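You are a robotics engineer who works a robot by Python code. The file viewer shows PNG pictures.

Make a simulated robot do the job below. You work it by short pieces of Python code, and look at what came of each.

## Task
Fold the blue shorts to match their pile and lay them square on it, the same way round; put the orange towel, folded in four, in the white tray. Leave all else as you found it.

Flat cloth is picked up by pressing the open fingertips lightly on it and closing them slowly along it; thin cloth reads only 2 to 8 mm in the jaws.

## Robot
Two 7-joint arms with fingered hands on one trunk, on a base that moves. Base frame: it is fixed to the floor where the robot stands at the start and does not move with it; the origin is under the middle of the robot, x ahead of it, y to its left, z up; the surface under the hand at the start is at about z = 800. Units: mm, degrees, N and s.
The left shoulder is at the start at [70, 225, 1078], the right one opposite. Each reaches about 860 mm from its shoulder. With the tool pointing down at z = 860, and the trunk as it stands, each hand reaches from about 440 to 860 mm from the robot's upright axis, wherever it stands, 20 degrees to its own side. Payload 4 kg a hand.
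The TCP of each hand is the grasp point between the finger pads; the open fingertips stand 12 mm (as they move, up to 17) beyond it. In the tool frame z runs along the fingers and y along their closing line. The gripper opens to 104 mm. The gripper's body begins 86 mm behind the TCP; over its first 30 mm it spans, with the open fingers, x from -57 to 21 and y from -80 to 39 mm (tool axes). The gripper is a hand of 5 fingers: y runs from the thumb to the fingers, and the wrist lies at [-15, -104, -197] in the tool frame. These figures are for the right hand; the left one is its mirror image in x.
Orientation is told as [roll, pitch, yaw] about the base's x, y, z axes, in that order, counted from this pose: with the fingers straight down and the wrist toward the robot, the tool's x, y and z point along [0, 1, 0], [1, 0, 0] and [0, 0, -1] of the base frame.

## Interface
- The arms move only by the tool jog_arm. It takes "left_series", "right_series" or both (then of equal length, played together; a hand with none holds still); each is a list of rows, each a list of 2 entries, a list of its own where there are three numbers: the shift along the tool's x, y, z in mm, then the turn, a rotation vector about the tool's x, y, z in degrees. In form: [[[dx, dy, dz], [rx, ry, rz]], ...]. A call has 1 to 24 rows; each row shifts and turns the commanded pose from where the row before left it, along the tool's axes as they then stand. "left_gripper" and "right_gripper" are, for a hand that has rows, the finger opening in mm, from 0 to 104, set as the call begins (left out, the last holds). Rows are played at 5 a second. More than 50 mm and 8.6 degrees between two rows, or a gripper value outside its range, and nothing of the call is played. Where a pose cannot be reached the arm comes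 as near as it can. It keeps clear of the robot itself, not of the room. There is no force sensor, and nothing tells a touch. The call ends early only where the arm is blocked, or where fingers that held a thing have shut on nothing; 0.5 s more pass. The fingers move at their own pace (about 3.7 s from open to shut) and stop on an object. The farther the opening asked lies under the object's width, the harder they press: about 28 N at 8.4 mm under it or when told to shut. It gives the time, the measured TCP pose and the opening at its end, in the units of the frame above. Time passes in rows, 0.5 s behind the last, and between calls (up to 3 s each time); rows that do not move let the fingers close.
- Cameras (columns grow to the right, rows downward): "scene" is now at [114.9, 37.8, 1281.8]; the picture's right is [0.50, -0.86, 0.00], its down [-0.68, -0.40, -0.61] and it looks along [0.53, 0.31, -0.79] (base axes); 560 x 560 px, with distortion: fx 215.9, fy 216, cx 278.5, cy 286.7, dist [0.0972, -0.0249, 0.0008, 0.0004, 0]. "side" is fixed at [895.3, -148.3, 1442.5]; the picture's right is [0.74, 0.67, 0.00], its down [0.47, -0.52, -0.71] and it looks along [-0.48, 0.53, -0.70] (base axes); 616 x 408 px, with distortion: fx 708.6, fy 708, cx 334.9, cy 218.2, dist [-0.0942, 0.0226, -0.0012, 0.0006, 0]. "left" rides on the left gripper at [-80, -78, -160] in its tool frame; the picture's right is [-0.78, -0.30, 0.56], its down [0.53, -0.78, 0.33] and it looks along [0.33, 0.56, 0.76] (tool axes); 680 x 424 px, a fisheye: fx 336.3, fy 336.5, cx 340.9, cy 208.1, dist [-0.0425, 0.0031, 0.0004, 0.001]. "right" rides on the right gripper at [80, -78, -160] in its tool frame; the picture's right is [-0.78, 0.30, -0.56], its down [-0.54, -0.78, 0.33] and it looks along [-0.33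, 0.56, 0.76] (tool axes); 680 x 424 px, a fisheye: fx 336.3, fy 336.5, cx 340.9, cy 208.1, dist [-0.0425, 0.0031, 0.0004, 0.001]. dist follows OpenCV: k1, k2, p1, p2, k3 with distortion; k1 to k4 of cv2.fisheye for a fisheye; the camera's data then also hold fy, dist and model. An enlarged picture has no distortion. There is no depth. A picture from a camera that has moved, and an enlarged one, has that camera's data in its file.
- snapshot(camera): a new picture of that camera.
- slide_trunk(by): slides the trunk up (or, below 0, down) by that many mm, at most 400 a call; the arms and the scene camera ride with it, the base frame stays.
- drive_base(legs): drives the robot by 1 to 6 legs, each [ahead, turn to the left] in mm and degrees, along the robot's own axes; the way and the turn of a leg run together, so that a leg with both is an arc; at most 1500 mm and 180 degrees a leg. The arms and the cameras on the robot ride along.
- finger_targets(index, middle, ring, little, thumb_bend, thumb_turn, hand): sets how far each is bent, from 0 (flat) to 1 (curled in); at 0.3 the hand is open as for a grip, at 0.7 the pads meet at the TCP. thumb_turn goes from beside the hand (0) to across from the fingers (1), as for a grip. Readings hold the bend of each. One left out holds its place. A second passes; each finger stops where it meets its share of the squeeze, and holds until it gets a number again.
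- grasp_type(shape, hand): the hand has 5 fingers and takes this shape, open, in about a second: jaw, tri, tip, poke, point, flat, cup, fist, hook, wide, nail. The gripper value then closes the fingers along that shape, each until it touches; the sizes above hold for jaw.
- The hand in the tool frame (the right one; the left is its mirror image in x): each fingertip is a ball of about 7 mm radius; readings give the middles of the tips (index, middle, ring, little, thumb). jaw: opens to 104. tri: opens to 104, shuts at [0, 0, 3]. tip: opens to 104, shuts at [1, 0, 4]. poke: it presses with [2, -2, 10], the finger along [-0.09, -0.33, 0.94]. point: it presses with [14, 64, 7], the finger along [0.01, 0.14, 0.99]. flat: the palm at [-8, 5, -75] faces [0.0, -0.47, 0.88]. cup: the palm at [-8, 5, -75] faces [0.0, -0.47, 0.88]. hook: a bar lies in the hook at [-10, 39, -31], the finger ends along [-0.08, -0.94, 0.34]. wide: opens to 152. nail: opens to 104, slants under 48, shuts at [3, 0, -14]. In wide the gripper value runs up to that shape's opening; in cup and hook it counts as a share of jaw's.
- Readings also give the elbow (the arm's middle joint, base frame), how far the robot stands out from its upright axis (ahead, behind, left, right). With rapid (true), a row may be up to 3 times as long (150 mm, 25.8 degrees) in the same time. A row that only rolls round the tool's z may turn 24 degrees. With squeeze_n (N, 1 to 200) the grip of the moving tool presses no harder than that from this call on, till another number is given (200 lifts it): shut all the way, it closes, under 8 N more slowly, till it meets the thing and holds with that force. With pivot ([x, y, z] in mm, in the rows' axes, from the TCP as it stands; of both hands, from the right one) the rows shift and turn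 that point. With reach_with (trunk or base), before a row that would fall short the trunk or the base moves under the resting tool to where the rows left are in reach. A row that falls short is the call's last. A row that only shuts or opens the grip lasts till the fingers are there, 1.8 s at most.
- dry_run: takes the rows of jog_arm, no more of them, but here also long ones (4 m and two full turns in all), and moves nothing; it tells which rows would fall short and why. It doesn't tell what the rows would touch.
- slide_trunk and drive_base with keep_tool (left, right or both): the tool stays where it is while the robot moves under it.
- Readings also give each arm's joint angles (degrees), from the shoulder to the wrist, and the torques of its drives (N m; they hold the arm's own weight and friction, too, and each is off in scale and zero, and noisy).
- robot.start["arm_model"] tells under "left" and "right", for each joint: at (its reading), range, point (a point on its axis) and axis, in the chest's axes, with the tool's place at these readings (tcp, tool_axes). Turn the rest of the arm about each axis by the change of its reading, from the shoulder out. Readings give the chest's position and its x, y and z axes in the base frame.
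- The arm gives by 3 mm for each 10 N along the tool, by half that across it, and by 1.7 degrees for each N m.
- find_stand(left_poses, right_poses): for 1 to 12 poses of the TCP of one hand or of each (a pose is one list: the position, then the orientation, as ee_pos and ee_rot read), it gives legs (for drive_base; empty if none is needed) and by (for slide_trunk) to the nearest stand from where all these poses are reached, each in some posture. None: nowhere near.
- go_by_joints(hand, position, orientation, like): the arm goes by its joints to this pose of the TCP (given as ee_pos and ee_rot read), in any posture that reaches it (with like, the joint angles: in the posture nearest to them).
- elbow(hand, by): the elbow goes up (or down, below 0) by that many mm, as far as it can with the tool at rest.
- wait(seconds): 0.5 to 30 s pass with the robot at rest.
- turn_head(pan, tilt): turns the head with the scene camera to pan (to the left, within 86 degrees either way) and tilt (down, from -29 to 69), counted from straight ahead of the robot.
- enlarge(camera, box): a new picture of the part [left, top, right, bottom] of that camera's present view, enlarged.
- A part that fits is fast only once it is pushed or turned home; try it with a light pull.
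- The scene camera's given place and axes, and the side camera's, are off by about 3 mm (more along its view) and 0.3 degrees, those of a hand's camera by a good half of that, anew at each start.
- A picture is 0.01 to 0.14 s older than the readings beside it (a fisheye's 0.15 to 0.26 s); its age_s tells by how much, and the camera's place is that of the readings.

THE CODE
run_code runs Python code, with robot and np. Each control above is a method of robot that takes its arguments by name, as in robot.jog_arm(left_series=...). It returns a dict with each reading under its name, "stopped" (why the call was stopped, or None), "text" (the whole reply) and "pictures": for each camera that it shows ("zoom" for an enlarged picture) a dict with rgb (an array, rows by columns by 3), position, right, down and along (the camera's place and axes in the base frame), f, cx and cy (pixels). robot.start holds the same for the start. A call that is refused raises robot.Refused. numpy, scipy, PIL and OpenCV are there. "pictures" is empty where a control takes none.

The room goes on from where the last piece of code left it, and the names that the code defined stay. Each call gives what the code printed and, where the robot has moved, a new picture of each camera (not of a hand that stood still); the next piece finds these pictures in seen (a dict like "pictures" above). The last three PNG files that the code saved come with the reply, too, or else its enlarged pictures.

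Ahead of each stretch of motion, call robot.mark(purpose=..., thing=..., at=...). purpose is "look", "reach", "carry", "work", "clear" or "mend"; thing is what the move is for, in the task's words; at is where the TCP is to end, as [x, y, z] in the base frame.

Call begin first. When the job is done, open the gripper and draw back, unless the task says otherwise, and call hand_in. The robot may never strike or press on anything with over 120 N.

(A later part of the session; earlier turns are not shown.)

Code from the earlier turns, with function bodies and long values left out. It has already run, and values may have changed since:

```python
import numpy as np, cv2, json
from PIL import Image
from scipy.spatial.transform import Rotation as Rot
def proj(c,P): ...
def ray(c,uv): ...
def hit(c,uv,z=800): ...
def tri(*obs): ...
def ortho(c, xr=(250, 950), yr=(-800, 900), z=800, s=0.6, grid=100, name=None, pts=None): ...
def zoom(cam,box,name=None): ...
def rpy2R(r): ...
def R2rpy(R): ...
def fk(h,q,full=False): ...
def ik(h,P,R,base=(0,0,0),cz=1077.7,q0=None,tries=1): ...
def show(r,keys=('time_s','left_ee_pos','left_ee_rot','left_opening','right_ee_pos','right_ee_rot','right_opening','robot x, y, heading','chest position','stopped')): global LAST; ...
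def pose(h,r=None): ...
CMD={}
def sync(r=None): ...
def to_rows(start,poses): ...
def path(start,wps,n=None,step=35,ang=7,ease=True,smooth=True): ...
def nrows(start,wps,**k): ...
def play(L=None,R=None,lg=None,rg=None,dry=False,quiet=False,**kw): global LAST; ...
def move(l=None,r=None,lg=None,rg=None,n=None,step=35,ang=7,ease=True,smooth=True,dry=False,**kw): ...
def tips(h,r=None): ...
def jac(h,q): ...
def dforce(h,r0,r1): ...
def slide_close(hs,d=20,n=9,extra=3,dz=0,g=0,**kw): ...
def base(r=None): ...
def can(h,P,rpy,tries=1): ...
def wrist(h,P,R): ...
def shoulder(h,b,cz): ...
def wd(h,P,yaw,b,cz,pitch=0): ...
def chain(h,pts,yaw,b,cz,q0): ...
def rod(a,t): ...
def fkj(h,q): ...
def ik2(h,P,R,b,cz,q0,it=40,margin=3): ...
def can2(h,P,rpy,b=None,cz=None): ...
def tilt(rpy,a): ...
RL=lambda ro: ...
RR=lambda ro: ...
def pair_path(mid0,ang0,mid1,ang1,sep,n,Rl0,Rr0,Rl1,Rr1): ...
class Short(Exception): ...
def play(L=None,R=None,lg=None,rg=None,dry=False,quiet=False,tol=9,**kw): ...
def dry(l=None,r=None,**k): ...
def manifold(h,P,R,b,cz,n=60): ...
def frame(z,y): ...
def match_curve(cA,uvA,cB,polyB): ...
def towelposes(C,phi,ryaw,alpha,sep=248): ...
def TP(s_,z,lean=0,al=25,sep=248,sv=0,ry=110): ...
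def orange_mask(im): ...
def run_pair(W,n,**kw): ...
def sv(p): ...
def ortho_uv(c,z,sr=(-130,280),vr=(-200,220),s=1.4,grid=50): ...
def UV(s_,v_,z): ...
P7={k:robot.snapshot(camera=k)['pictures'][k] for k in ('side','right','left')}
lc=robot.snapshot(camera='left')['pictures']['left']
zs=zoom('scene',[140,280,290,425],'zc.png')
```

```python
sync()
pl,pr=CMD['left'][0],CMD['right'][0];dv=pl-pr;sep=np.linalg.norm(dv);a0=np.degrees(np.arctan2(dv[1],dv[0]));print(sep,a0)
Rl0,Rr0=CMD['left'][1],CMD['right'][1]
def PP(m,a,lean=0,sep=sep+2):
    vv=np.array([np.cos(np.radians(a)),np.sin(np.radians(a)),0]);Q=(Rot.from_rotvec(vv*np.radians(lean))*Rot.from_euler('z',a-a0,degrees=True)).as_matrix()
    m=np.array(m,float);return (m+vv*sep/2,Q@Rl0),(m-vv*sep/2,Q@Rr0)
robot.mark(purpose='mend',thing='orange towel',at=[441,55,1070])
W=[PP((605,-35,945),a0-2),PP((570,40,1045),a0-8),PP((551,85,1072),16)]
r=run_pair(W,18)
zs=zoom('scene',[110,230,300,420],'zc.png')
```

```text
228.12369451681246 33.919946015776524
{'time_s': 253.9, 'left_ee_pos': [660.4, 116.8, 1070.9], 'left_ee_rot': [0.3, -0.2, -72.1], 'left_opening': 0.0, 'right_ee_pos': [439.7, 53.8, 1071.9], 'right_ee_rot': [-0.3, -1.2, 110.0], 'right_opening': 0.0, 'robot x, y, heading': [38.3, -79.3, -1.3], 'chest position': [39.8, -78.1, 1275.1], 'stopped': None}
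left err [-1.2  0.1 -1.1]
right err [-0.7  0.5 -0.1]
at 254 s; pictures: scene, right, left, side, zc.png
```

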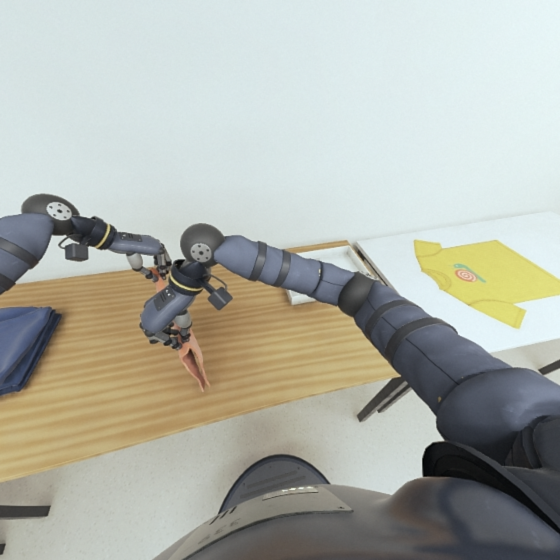

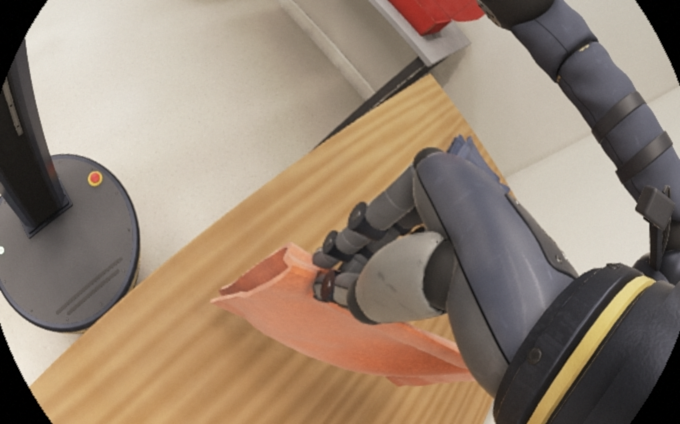

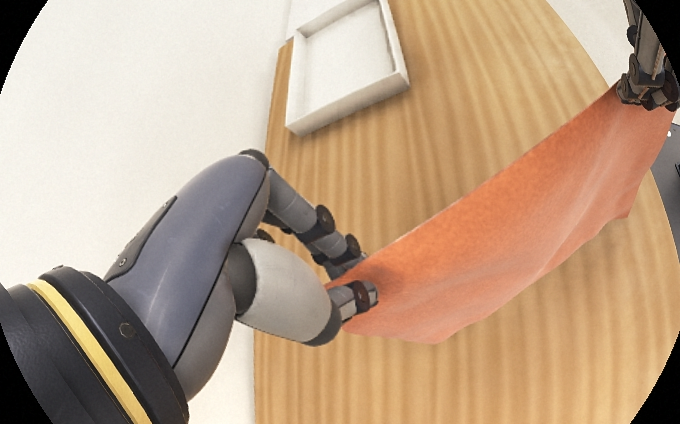

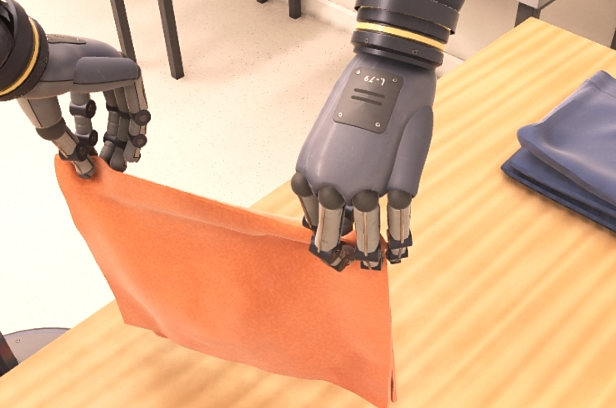

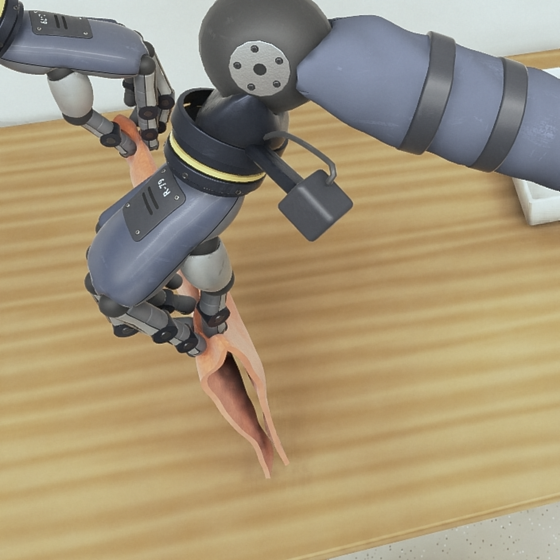

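```python
robot.mark(purpose='work',thing='orange towel',at=[508,-190,826])
W=[PP((556,66,1036),16),PP((572,10,990),16,3),PP((598,-82,905),16,10),PP((616,-145,845),16,17),PP((619,-158,827),16,20)]
r=run_pair(W,22)
robot.mark(purpose='clear',thing='orange towel',at=[520,-230,900])
W=[PP((620,-162,832),16,20)]
r=move(l=[w[0] for w in W],r=[w[1] for w in W],n=7,lg=40,rg=40)
W=[PP((622,-168,860),16,18)]
r=move(l=[w[0] for w in W],r=[w[1] for w in W],n=3)
zs=zoom('scene',[150,280,300,430],'zc.png')
```

```text
left hand would fall short: row 17, 18, 19, 20, 21, 22 (row 17: the arm is stretched; short by 13.0 mm and 1.0 degrees; no clear posture reaches the last pose from here; it does with the base 100.0 mm ahead and 0.0 to the left and the trunk moved by -150.0; with reach_with the robot looks for a place from which the rows are in reach)
left fingertips at the last pose, as now bent (base frame): [[725.0, -130.0, 822.0], [737.0, -125.0, 823.0], [756.0, -118.0, 828.0], [773.0, -120.0, 838.0], [722.0, -114.0, 829.0]]
right fingertips at the last pose, as now bent (base frame): [[500.0, -186.0, 824.0
Traceback (most recent call last):
  File "code85", line 7, in <module>
    r=move(l=[w[0] for w in W],r=[w[1] for w in W],n=7,lg=40,rg=40)
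  File "code10", line 60, in move
    return play(L,R,lg,rg,dry=dry,**kw)
  File "code54", line 7, in play
    r=_play(L,R,lg,rg,dry=dry,quiet=quiet,**kw)
  File "code10", line 43, in play
    r=robot.jog_arm(**a,**kw)
Refused: row 3 steps farther than a row can; nothing moved
at 254 s; pictures: scene, side
```

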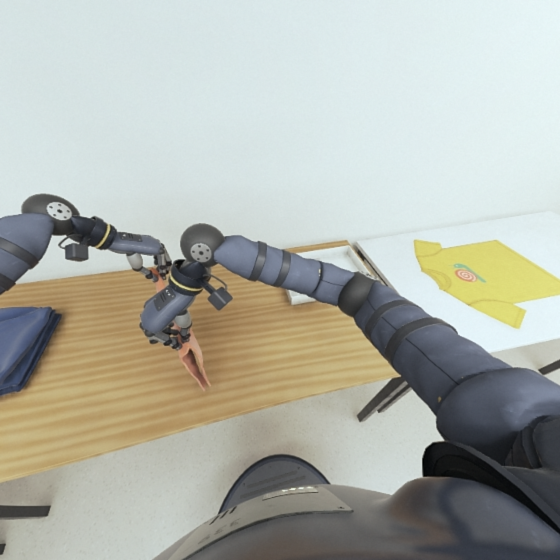

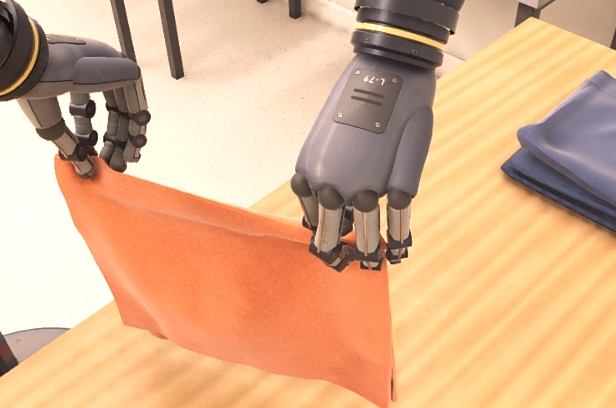

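```python
def run_pair(W,n,**kw):
    L=path(CMD['left'],[w[0] for w in W],n=n);R=path(CMD['right'],[w[1] for w in W],n=n)
    t=robot.dry_run(left_series=to_rows(CMD['left'],L),right_series=to_rows(CMD['right'],R))['text']
    if not t.startswith('every row'): print(t[:500]); raise Short('dry run')
    return play(L,R,**kw)
b,cz=base()
def chk(W,b,cz):
    ql=np.array(LAST['left_joint angles']);qr=np.array(LAST['right_joint angles']);o=[]
    for (pl,Rl),(pr,Rr) in W:
        e1,ql,el=ik2('left',pl,Rl,b,cz,ql,it=60,margin=6);e2,qr,er=ik2('right',pr,Rr,b,cz,qr,it=60,margin=6);o.append((int(e1),int(e2),int(ql[3]),int(qr[3])))
    return o
for dx in (0,-25):
  W=[PP((556+dx,66,1036),16),PP((572+dx,10,990),16,3),PP((598+dx,-82,905),16,10),PP((616+dx,-145,845),16,15),PP((619+dx,-158,827),16,17),PP((622+dx,-168,860),16,15)]
  for c_ in (1275,1150,1100): print(dx,c_,chk(W,b,c_))
```

```text
0 1275 [(0, 0, 72, 94), (0, 0, 65, 96), (0, 0, 36, 87), (30, 0, 12, 73), (44, 0, 12, 67), (37, 0, 12, 73)]
0 1150 [(0, 0, 71, 93), (0, 0, 67, 98), (0, 0, 48, 97), (7, 0, 12, 88), (18, 0, 12, 84), (16, 0, 12, 87)]
0 1100 [(0, 0, 67, 90), (0, 0, 65, 97), (0, 0, 48, 98), (3, 0, 12, 91), (13, 0, 12, 88), (13, 0, 12, 90)]
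-25 1275 [(0, 0, 80, 99), (0, 0, 74, 101), (0, 0, 50, 93), (12, 0, 12, 79), (26, 0, 12, 74), (19, 0, 12, 80)]
-25 1150 [(0, 0, 79, 98), (0, 0, 75, 104), (0, 0, 59, 103), (0, 0, 31, 94), (0, 0, 13, 91), (0, 0, 18, 93)]
-25 1100 [(0, 0, 75, 95), (0, 0, 73, 102), (0, 0, 59, 104), (0, 0, 35, 97), (0, 0, 23, 95), (0, 0, 24, 96)]
at 254 s; pictures: none, as the robot has not moved
```

```python
W=[PP((543,125,1062),16),PP((548,112,1036),16),PP((564,56,990),16,3),PP((590,-36,905),16,10),PP((608,-99,845),16,15),PP((611,-112,827),16,17)]
print(chk(W+[PP((614,-122,860),16,15)],b,1125))
assert all(x[0]==0 and x[1]==0 for x in chk(W,b,1125))
robot.mark(purpose='work',thing='orange towel',at=[500,-144,827])
r=robot.slide_trunk(by=-150,keep_tool='both');show(r);sync(r)
r=run_pair(W,24)
zs=zoom('scene',[130,250,300,420],'zc.png')
```

```text
[(0, 0, 68, 84), (0, 0, 70, 86), (0, 0, 68, 94), (0, 0, 55, 97), (0, 0, 32, 91), (0, 0, 18, 89), (0, 0, 20, 91)]
{'time_s': 256.8, 'left_ee_pos': [661.2, 116.6, 1071.7], 'left_ee_rot': [0.2, -0.2, -72.1], 'left_opening': 0.0, 'right_ee_pos': [440.0, 53.9, 1071.7], 'right_ee_rot': [-0.3, -1.2, 110.0], 'right_opening': 0.0, 'robot x, y, heading': [38.3, -79.3, -1.4], 'chest position': [40.0, -78.3, 1125.2], 'stopped': None}
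{'time_s': 262.0, 'left_ee_pos': [720.4, -80.0, 825.9], 'left_ee_rot': [0.2, 17.1, -72.2], 'left_opening': 0.0, 'right_ee_pos': [499.8, -145.6, 826.8], 'right_ee_rot': [-1.1, -18.0, 109.9], 'right_opening': 0.0, 'robot x, y, heading': [38.3, -79.3, -1.4], 'chest position': [39.7, -79.0, 1125.8], 'stopped': None}
left err [-1.2  0.3 -1.1]
right err [-0.6 -1.9 -0.2]
at 262 s; pictures: scene, right, left, side, zc.png
```

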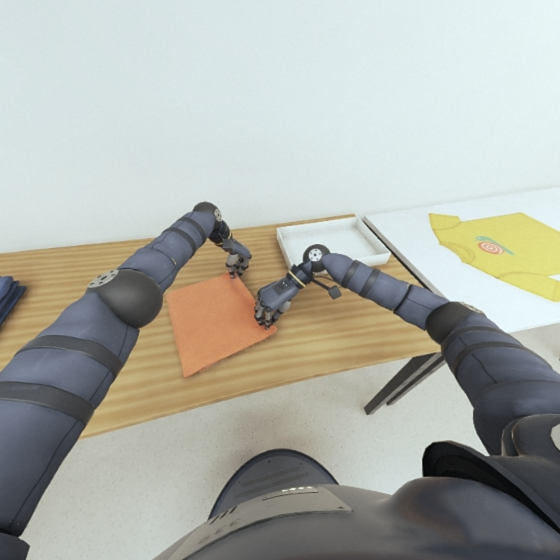

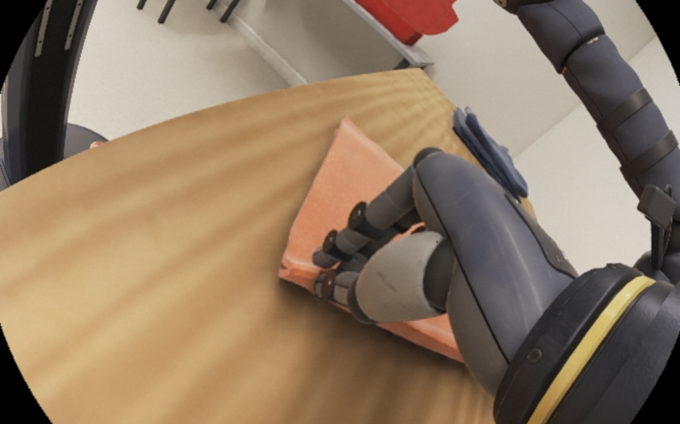

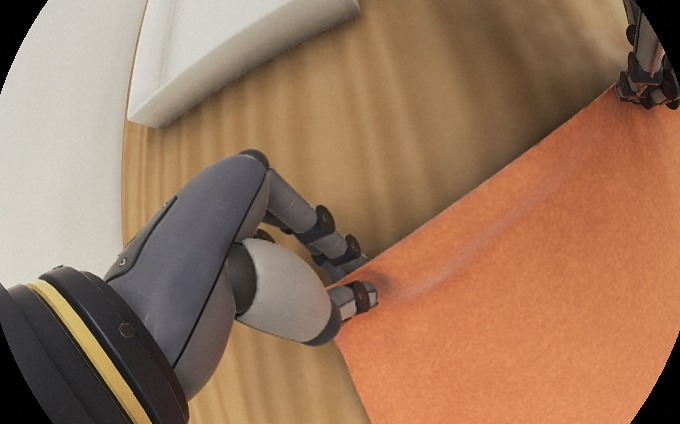

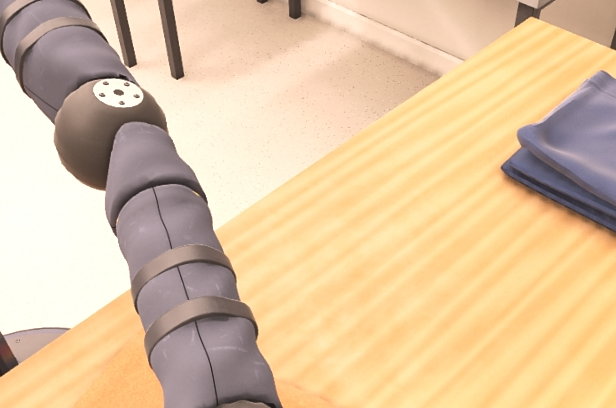

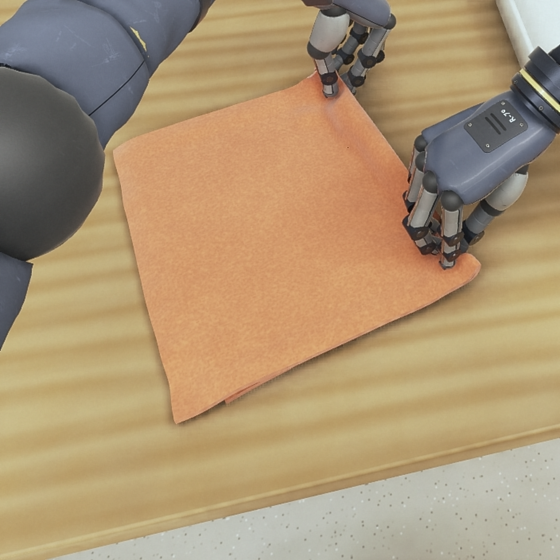

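```python
z3=zoom('right',[255,215,355,315],'za.png');z4=zoom('scene',[245,305,300,355],'zb.png')
phi=16.;v=np.array([np.cos(np.radians(phi)),np.sin(np.radians(phi)),0]);u=np.array([-v[1],v[0],0]);C=np.array([580,-10,0.])
rc=robot.snapshot(camera='right')['pictures']['right']
Image.fromarray(np.hstack([ortho_uv(zs,805,sr=(-160,200)),ortho_uv(rc,805,sr=(-160,200))])).save('o1.png')
print(sv(pose('left')[0]),sv(pose('right')[0]))
```

```text
(-106.0, 115.7) (-108.2, -114.5)
at 262 s; pictures: za.png, zb.png, o1.png
```

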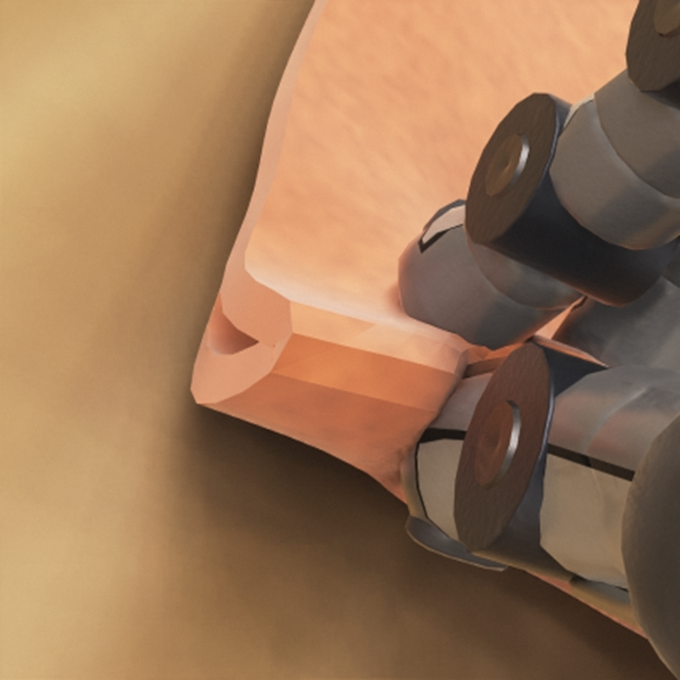

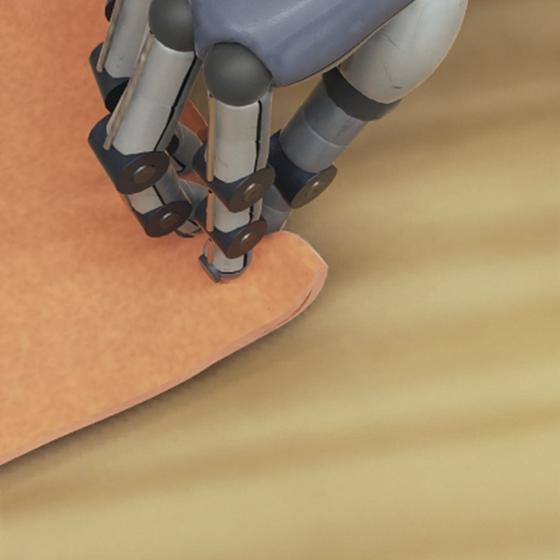

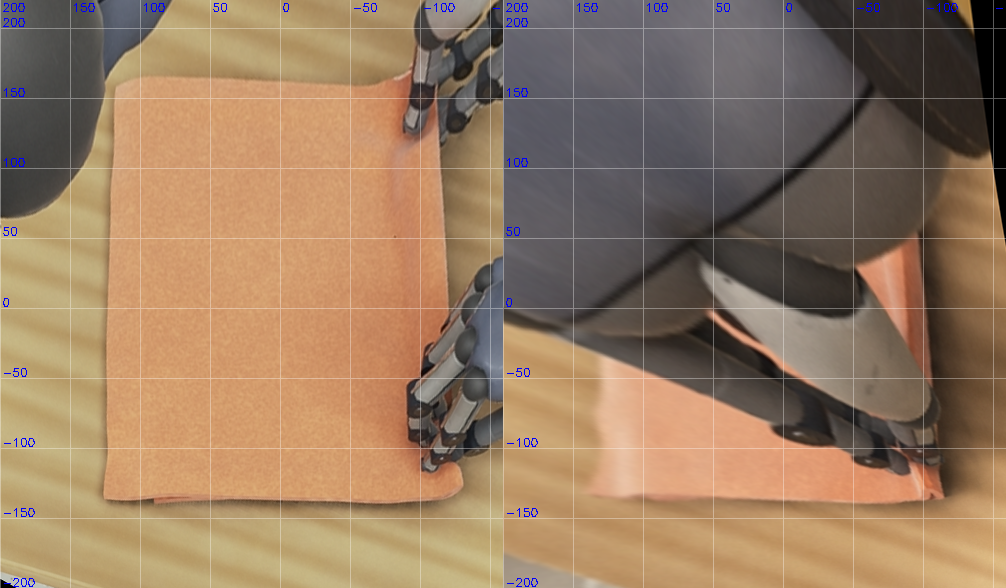

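```python
sync()
robot.mark(purpose='clear',thing='orange towel',at=[500,-150,870])
up=np.array([0,0,1.])
r=move(l=[(CMD['left'][0]+up*5,None)],r=[(CMD['right'][0]+up*5,None)],n=7,lg=36,rg=36)
r=move(l=[(CMD['left'][0]+up*32,None)],r=[(CMD['right'][0]+up*32,None)],n=4)
zs=zoom('scene',[150,250,300,400],'zc.png')
```

```text
{'time_s': 264.4, 'left_ee_pos': [720.6, -80.1, 830.2], 'left_ee_rot': [0.3, 17.1, -72.2], 'left_opening': 37.7, 'right_ee_pos': [499.4, -144.7, 832.0], 'right_ee_rot': [-1.0, -17.9, 109.9], 'right_opening': 38.2, 'robot x, y, heading': [38.3, -79.3, -1.4], 'chest position': [39.8, -78.7, 1125.8], 'stopped': None}
left err [ 0.2 -0.1 -0.7]
right err [-0.4  0.9  0.2]
{'time_s': 265.6, 'left_ee_pos': [719.8, -79.6, 863.0], 'left_ee_rot': [0.3, 17.1, -72.2], 'left_opening': 37.5, 'right_ee_pos': [498.8, -145.0, 864.6], 'right_ee_rot': [-1.0, -17.9, 109.9], 'right_opening': 38.2, 'robot x, y, heading': [38.3, -79.3, -1.4], 'chest position': [39.8, -78.5, 1125.8], 'stopped': None}
left err [-0.6  0.4  0.1]
right err [-1.   0.6  0.8]
at 266 s; pictures: scene, right, left, side, zc.png
```

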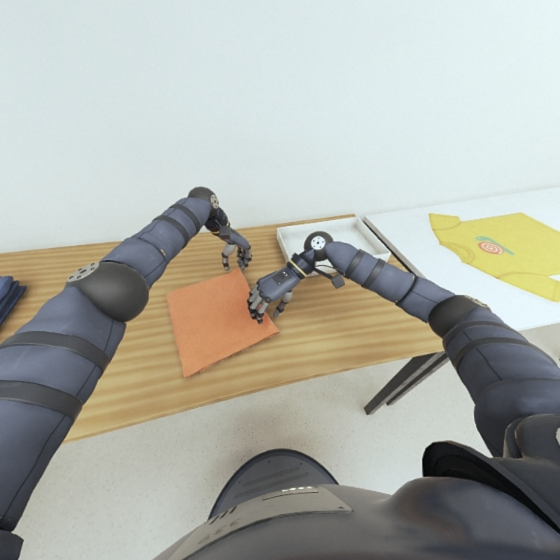

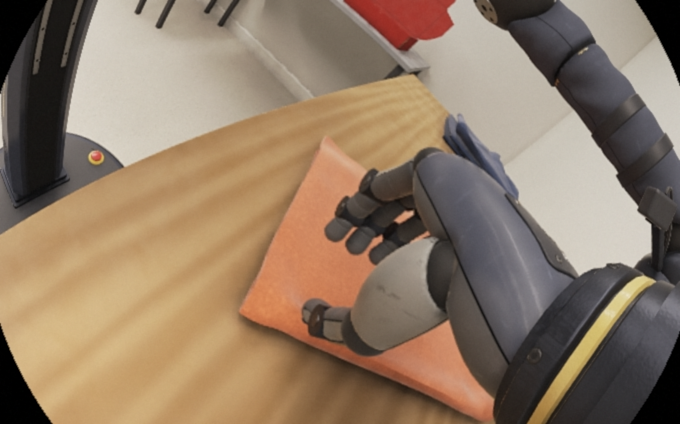

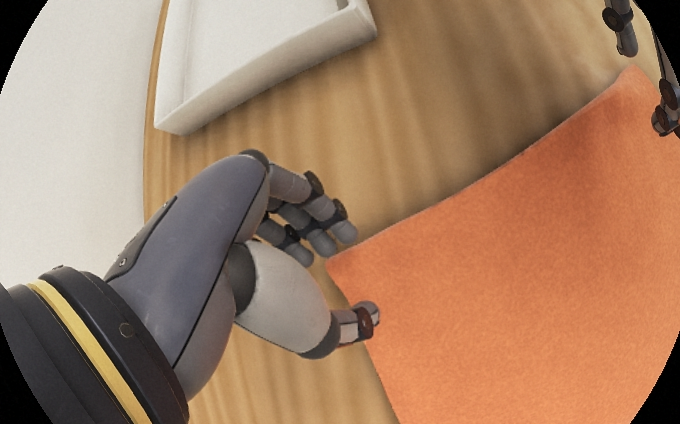

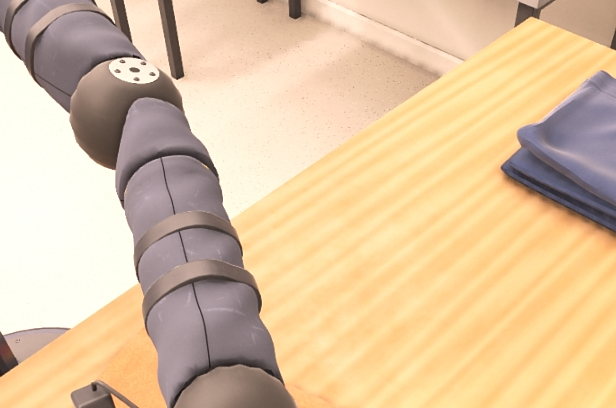

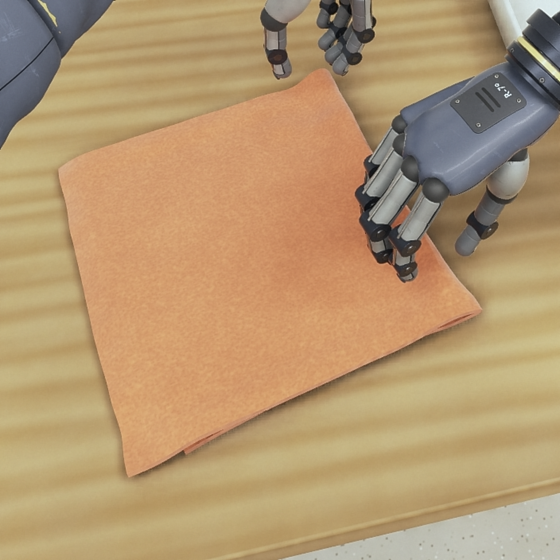

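```python
robot.mark(purpose='mend',thing='orange towel',at=UV(118,-108,814).round().tolist())
W=[((UV(0,122,880),(0,8,-74)),(UV(0,-112,880),(0,-8,106))),((UV(114,125,856),(0,0,-74)),(UV(118,-108,856),(0,0,106)))]
r=run_pair(W,11,lg=28,rg=28)
P7={k:robot.snapshot(camera=k)['pictures'][k] for k in ('side','right','left')}
Image.fromarray(np.hstack([ortho_uv(P7['left'],804,sr=(0,170),vr=(-170,190),s=2,grid=20),ortho_uv(P7['right'],804,sr=(0,170),vr=(-170,190),s=2,grid=20),ortho_uv(P7['side'],804,sr=(0,170),vr=(-170,190),s=2,grid=20)])).save('o1.png')
z3=zoom('left',[290,130,680,400],'za.png');z4=zoom('side',[230,290,400,408],'zb.png')
```

```text
{'time_s': 268.3, 'left_ee_pos': [668.4, 134.1, 857.2], 'left_ee_rot': [0.1, 0.4, -74.0], 'left_opening': 25.9, 'right_ee_pos': [442.5, 73.5, 856.6], 'right_ee_rot': [0.3, 0.0, 106.4], 'right_opening': 28.7, 'robot x, y, heading': [38.3, -79.3, -1.4], 'chest position': [39.9, -79.1, 1125.9], 'stopped': None}
left err [-0.3  0.1  1.2]
right err [-1.2 -0.2  0.6]
at 268 s; pictures: scene, right, left, side, o1.png, za.png, zb.png
```

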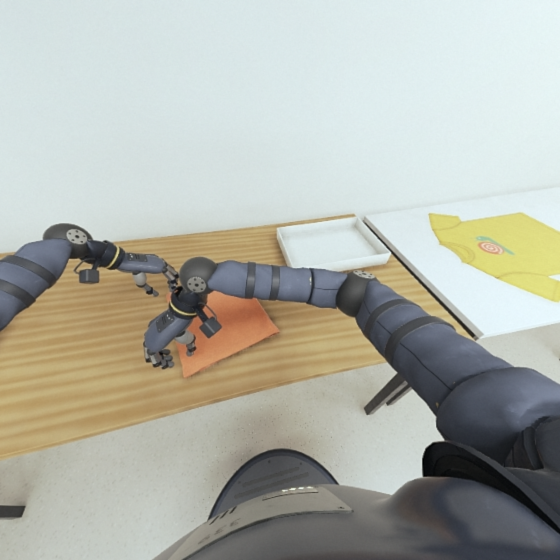

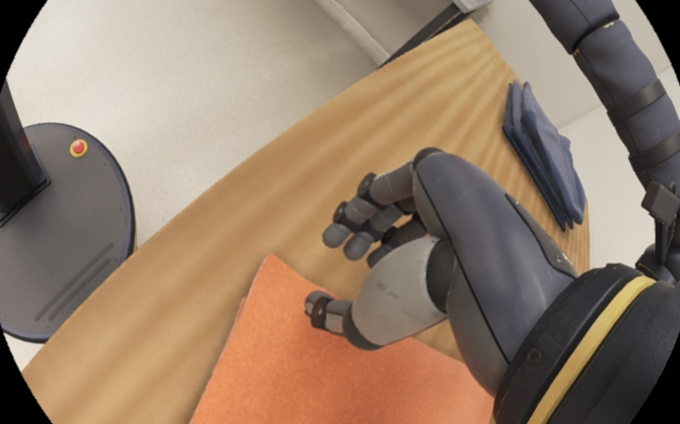

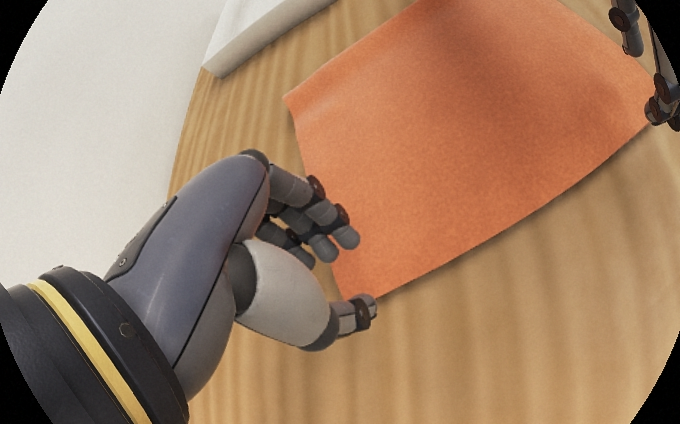

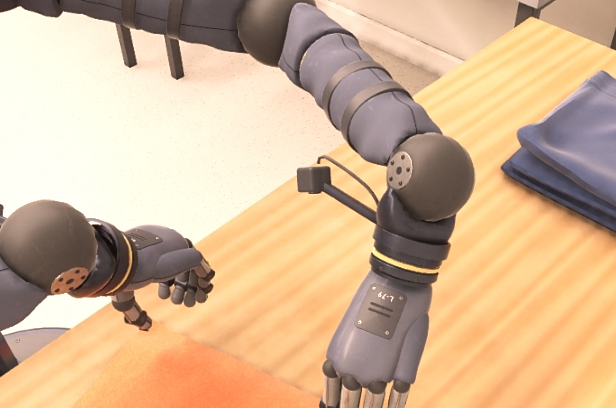

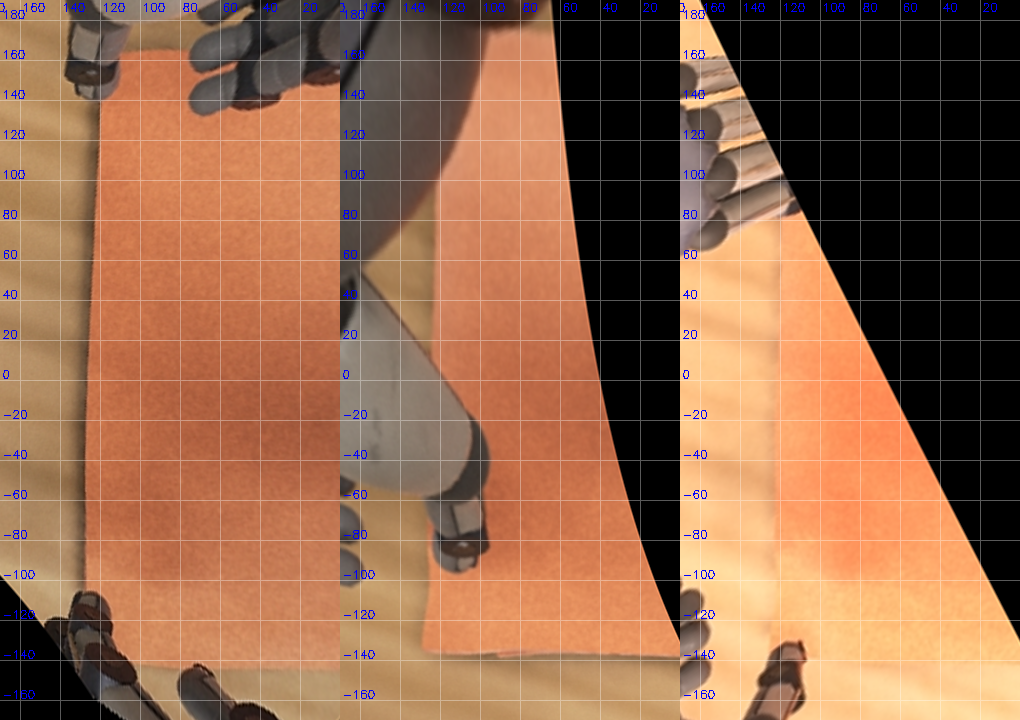

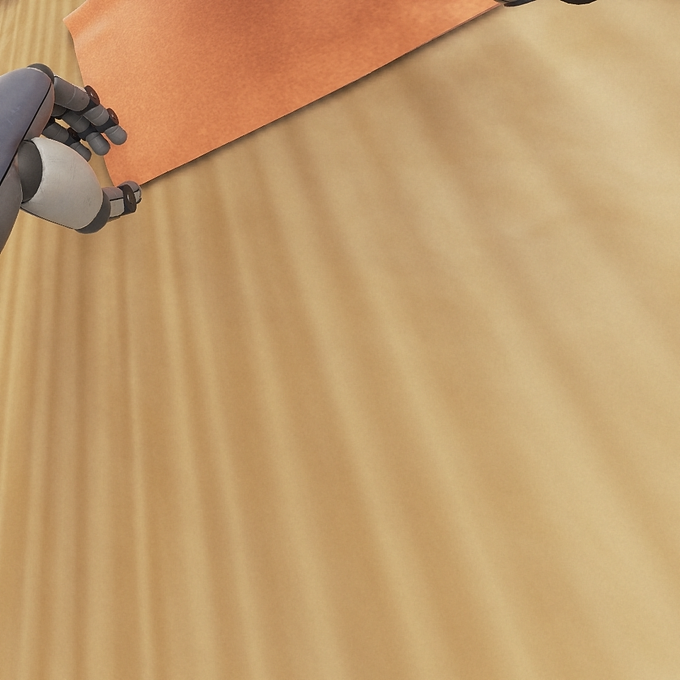

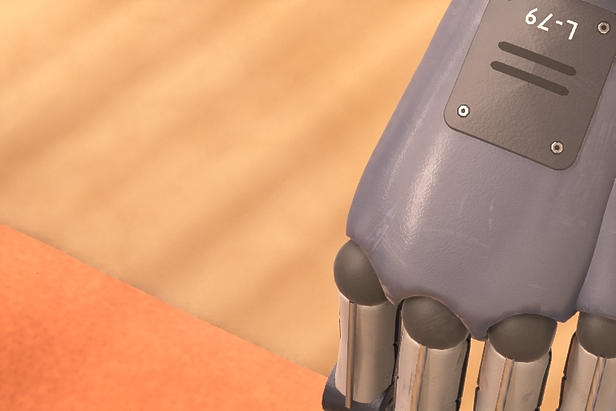

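```python
print('fold far',sv(hit(P7['left'],(283,96),812)))
W=[((UV(112,128,815),tilt((0,0,-74),-5)),(UV(118,-108,811),tilt((0,0,106),3)))]
r=move(l=[w[0] for w in W],r=[w[1] for w in W],n=6,lg=30,rg=28)
print([sv(t) for t in tips('left')],tips('left')[:,2],[sv(t) for t in tips('right')],tips('right')[:,2])
r=slide_close(['left','right'],d={'left':13,'right':-12},n=5,extra=3)
r=move(l=[(UV(94,128,846),None)],r=[(UV(100,-108,846),None)],n=4)
a=zoom('left',[280,170,520,400],'za.png');b_=zoom('right',[200,170,420,390],'zb.png')
```

```text
fold far (-138.3, 152.6)
{'time_s': 270.1, 'left_ee_pos': [671.9, 132.9, 816.8], 'left_ee_rot': [0.1, -4.7, -73.9], 'left_opening': 28.1, 'right_ee_pos': [441.7, 74.7, 814.3], 'right_ee_rot': [0.4, 2.8, 106.4], 'right_opening': 29.4, 'robot x, y, heading': [38.3, -79.3, -1.4], 'chest position': [39.3, -78.7, 1126.0], 'stopped': None}
left err [-0.3 -0.   1.8]
right err [-2.   1.   3.3]
[(90.3, 121.5), (90.0, 138.2), (90.3, 154.8), (89.8, 169.8), (133.8, 128.4)] [814.8 814.  818.  830.8 812.3] [(140.2, -116.0), (141.3, -98.6), (140.1, -82.7), (142.7, -67.3), (97.6, -109.0)] [809.2 809.5 813.1 824.9 812.4]
{'time_s': 272.2, 'left_ee_pos': [675.1, 120.8, 817.3], 'left_ee_rot': [0.0, -4.7, -73.9], 'left_opening': 0.0, 'right_ee_pos': [445.8, 63.4, 814.4], 'right_ee_rot': [0.2, 2.7, 106.4], 'right_opening': 0.0, 'robot x, y, heading': [38.3, -79.3, -1.4], 'chest position': [39.2, -78.5, 1125.8], 'stopped': None}
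left err [-0.7  0.4  2.3]
right err [-1.2  1.3  3.4]
{'time_s': 273.5, 'left_ee_pos': [677.3, 115.9, 847.0], 'left_ee_rot': [0.0, -4.6, -73.9], 'left_opening': 0.0, 'right_ee_pos': [447.0, 56.9, 847.0], 'right_ee_rot': [0.4, 2.7, 106.4], 'right_opening': 0.0, 'robot x, y, heading': [38.3, -79.3, -1.3], 'chest position': [39.9, -78.5, 1125.3], 'stopped': None}
left err [0.2 0.3 1. ]
right err [-1.6  0.5  1. ]
at 274 s; pictures: scene, right, left, side, za.png, zb.png
```

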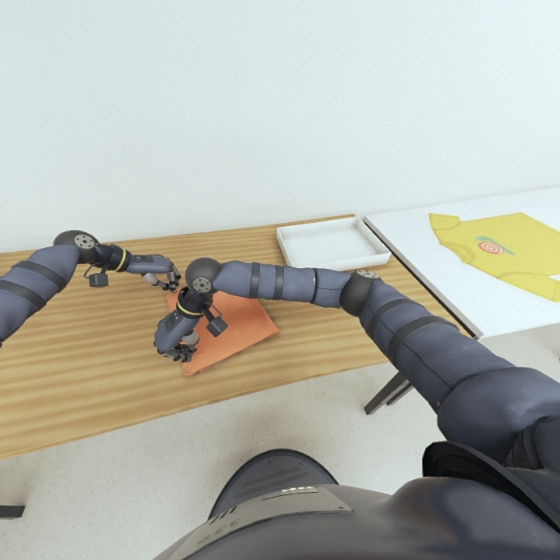

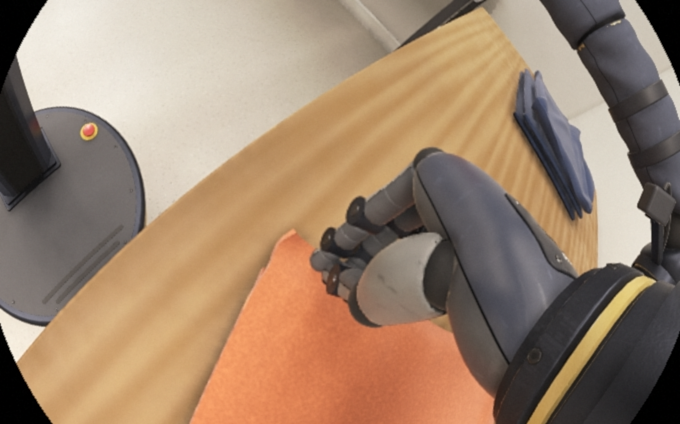

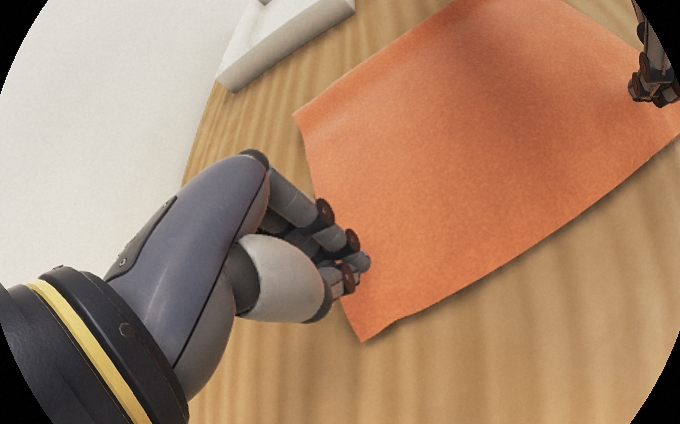

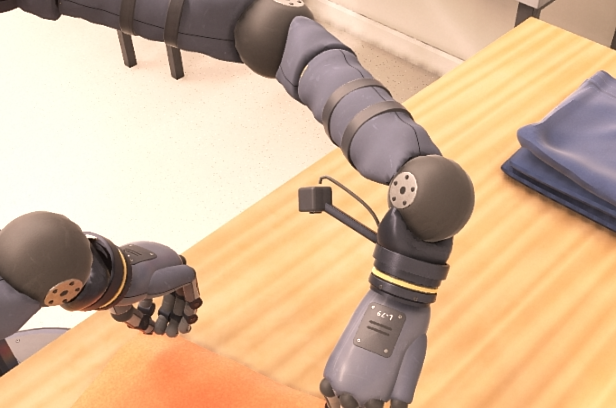

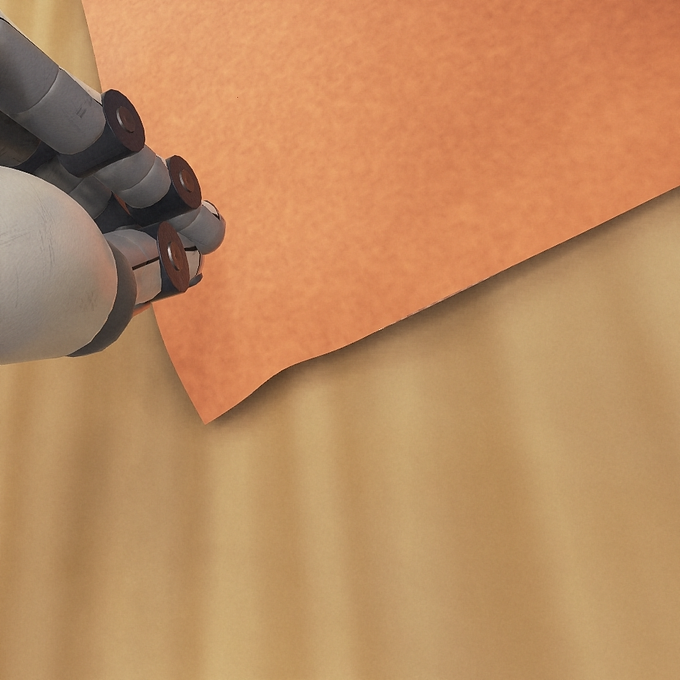

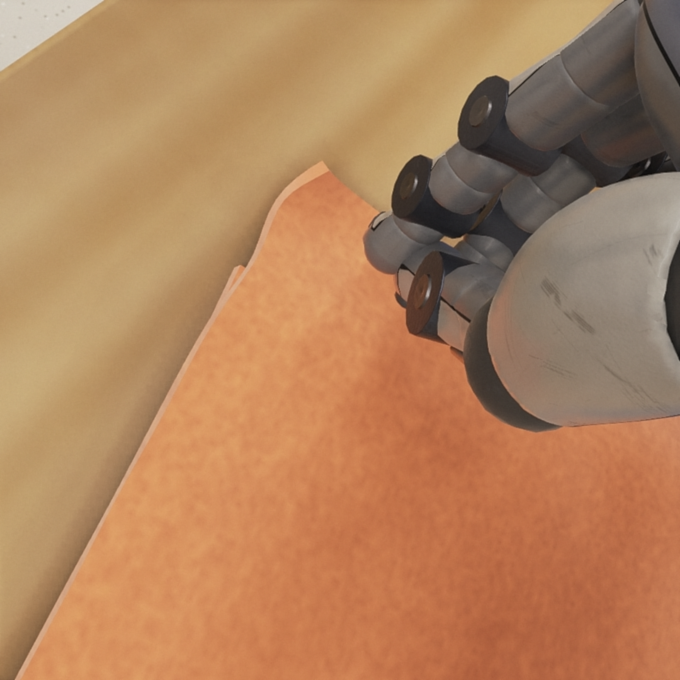

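```python
r=move(l=[(UV(88,126,828),tilt((0,0,-74),-6))],r=[(UV(93,-106,828),tilt((0,0,106),4))],n=8,lg=44,rg=44)
r=move(l=[(UV(86,126,811.5),None)],r=[(UV(91,-106,811.5),None)],n=4)
print([sv(t) for t in tips('left')],tips('left')[:,2],[sv(t) for t in tips('right')],tips('right')[:,2])
a=zoom('left',[280,170,520,400],'za.png');b_=zoom('right',[200,170,420,390],'zb.png')
```

```text
{'time_s': 276.4, 'left_ee_pos': [676.6, 109.5, 829.1], 'left_ee_rot': [-0.1, -5.8, -73.9], 'left_opening': 45.2, 'right_ee_pos': [451.1, 50.9, 828.5], 'right_ee_rot': [0.5, 3.9, 106.5], 'right_opening': 42.7, 'robot x, y, heading': [38.3, -79.3, -1.3], 'chest position': [39.9, -78.2, 1126.2], 'stopped': None}
left err [-0.3  0.2  1.1]
right err [-1.4  0.7  0.5]
{'time_s': 277.6, 'left_ee_pos': [677.1, 107.9, 816.7], 'left_ee_rot': [0.0, -5.7, -73.8], 'left_opening': 45.2, 'right_ee_pos': [450.9, 49.4, 815.6], 'right_ee_rot': [0.3, 3.6, 106.4], 'right_opening': 44.4, 'robot x, y, heading': [38.3, -79.3, -1.3], 'chest position': [38.4, -78.6, 1126.5], 'stopped': None}
left err [-0.3  0.5  5.2]
right err [-2.1  1.1  4.1]
[(57.8, 120.2), (56.9, 137.6), (56.8, 154.1), (55.6, 169.1), (115.7, 125.8)] [815.9 816.7 819.4 831.4 811.3] [(121.7, -114.7), (121.9, -97.2), (122.9, -79.8), (125.0, -64.7), (61.8, -107.2)] [810.3 810.9 813.7 825.4 814.3]
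at 278 s; pictures: scene, right, left, side, za.png, zb.png
```

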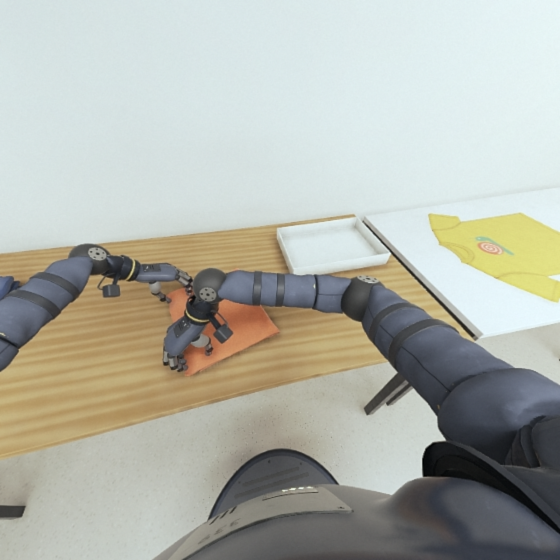

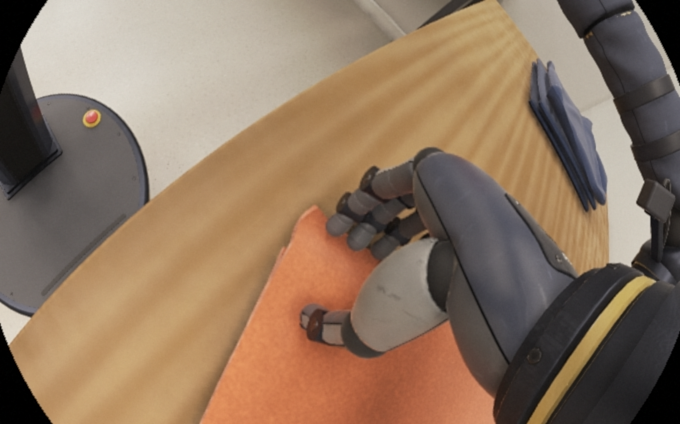

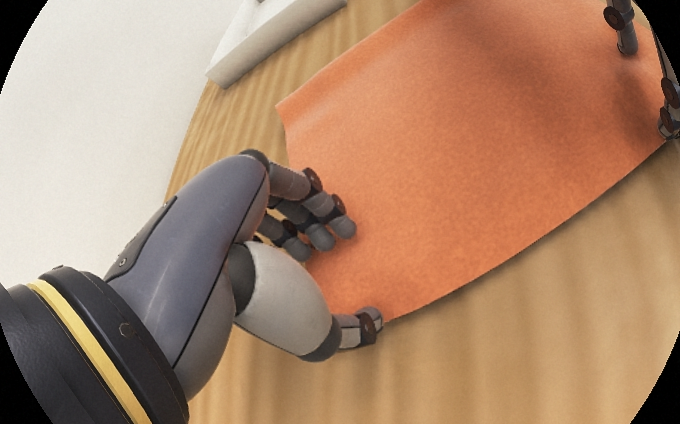

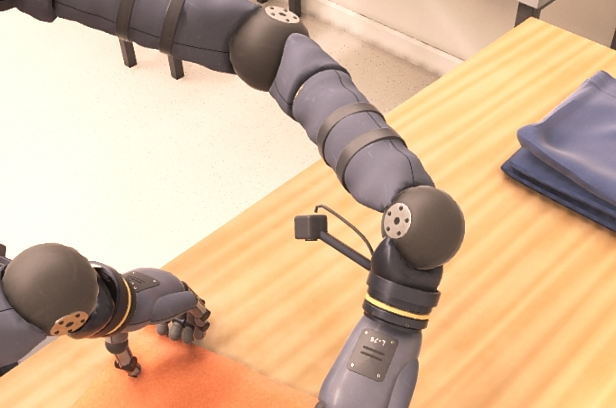

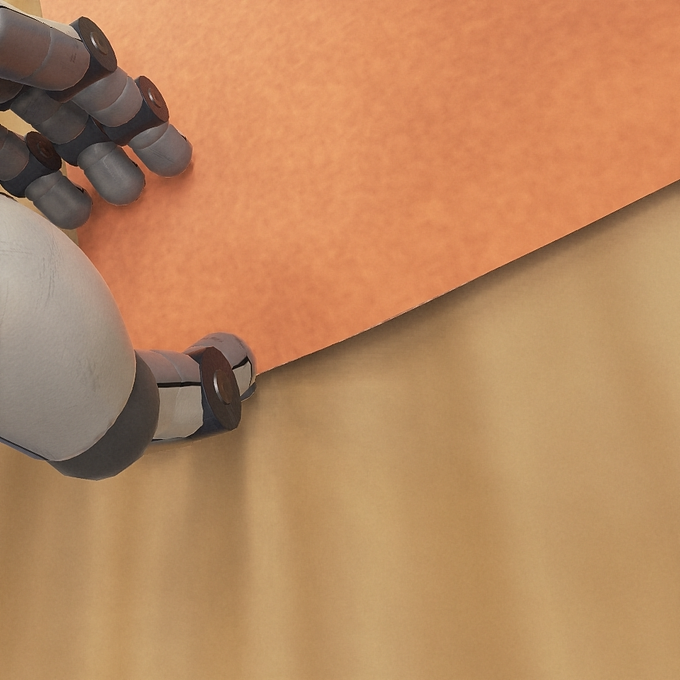

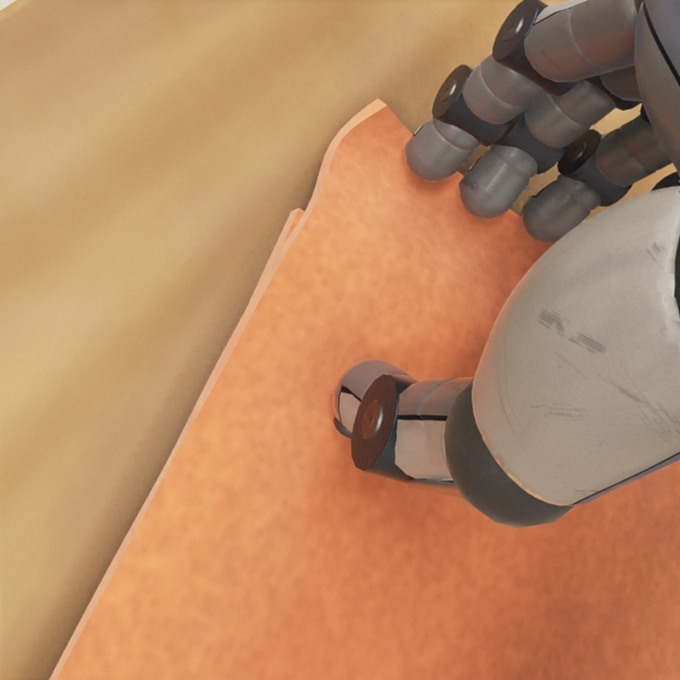

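```python
r=move(l=[(UV(85,126,812),tilt((0,0,-74),-3))],r=[(UV(90,-106,812),tilt((0,0,106),1.5))],n=2)
r=slide_close(['left','right'],d={'left':8,'right':-8},n=8,extra=2)
r=move(l=[(UV(76,126,850),None)],r=[(UV(80,-106,850),None)],n=5)
a=zoom('left',[280,170,520,400],'za.png');b_=zoom('right',[200,170,420,390],'zb.png');zs=zoom('scene',[150,330,230,400],'zc.png')
```

```text
{'time_s': 278.4, 'left_ee_pos': [677.2, 106.8, 816.5], 'left_ee_rot': [0.4, -2.8, -73.7], 'left_opening': 42.7, 'right_ee_pos': [450.8, 48.9, 815.4], 'right_ee_rot': [-0.2, 1.4, 106.5], 'right_opening': 44.0, 'robot x, y, heading': [38.3, -79.3, -1.3], 'chest position': [38.5, -78.5, 1126.2], 'stopped': None}
left err [-0.5  0.4  4.5]
right err [-2.5  1.6  3.4]
{'time_s': 280.9, 'left_ee_pos': [679.5, 98.1, 816.8], 'left_ee_rot': [0.1, -2.9, -74.2], 'left_opening': 0.4, 'right_ee_pos': [454.0, 40.8, 815.9], 'right_ee_rot': [0.0, 1.3, 106.4], 'right_opening': 0.0, 'robot x, y, heading': [38.3, -79.3, -1.3], 'chest position': [38.5, -78.7, 1126.2], 'stopped': None}
left err [-0.4 -0.6  4.8]
right err [-1.5  1.2  3.9]
{'time_s': 282.4, 'left_ee_pos': [680.3, 97.8, 850.8], 'left_ee_rot': [0.0, -2.8, -74.2], 'left_opening': 0.0, 'right_ee_pos': [455.1, 38.3, 850.5], 'right_ee_rot': [0.2, 1.3, 106.4], 'right_opening': 0.0, 'robot x, y, heading': [38.3, -79.3, -1.4], 'chest position': [40.0, -78.4, 1126.2], 'stopped': None}
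left err [0.1 0.  0.8]
right err [-1.   0.6  0.5]
at 283 s; pictures: scene, right, left, side, za.png, zb.png, zc.png
```

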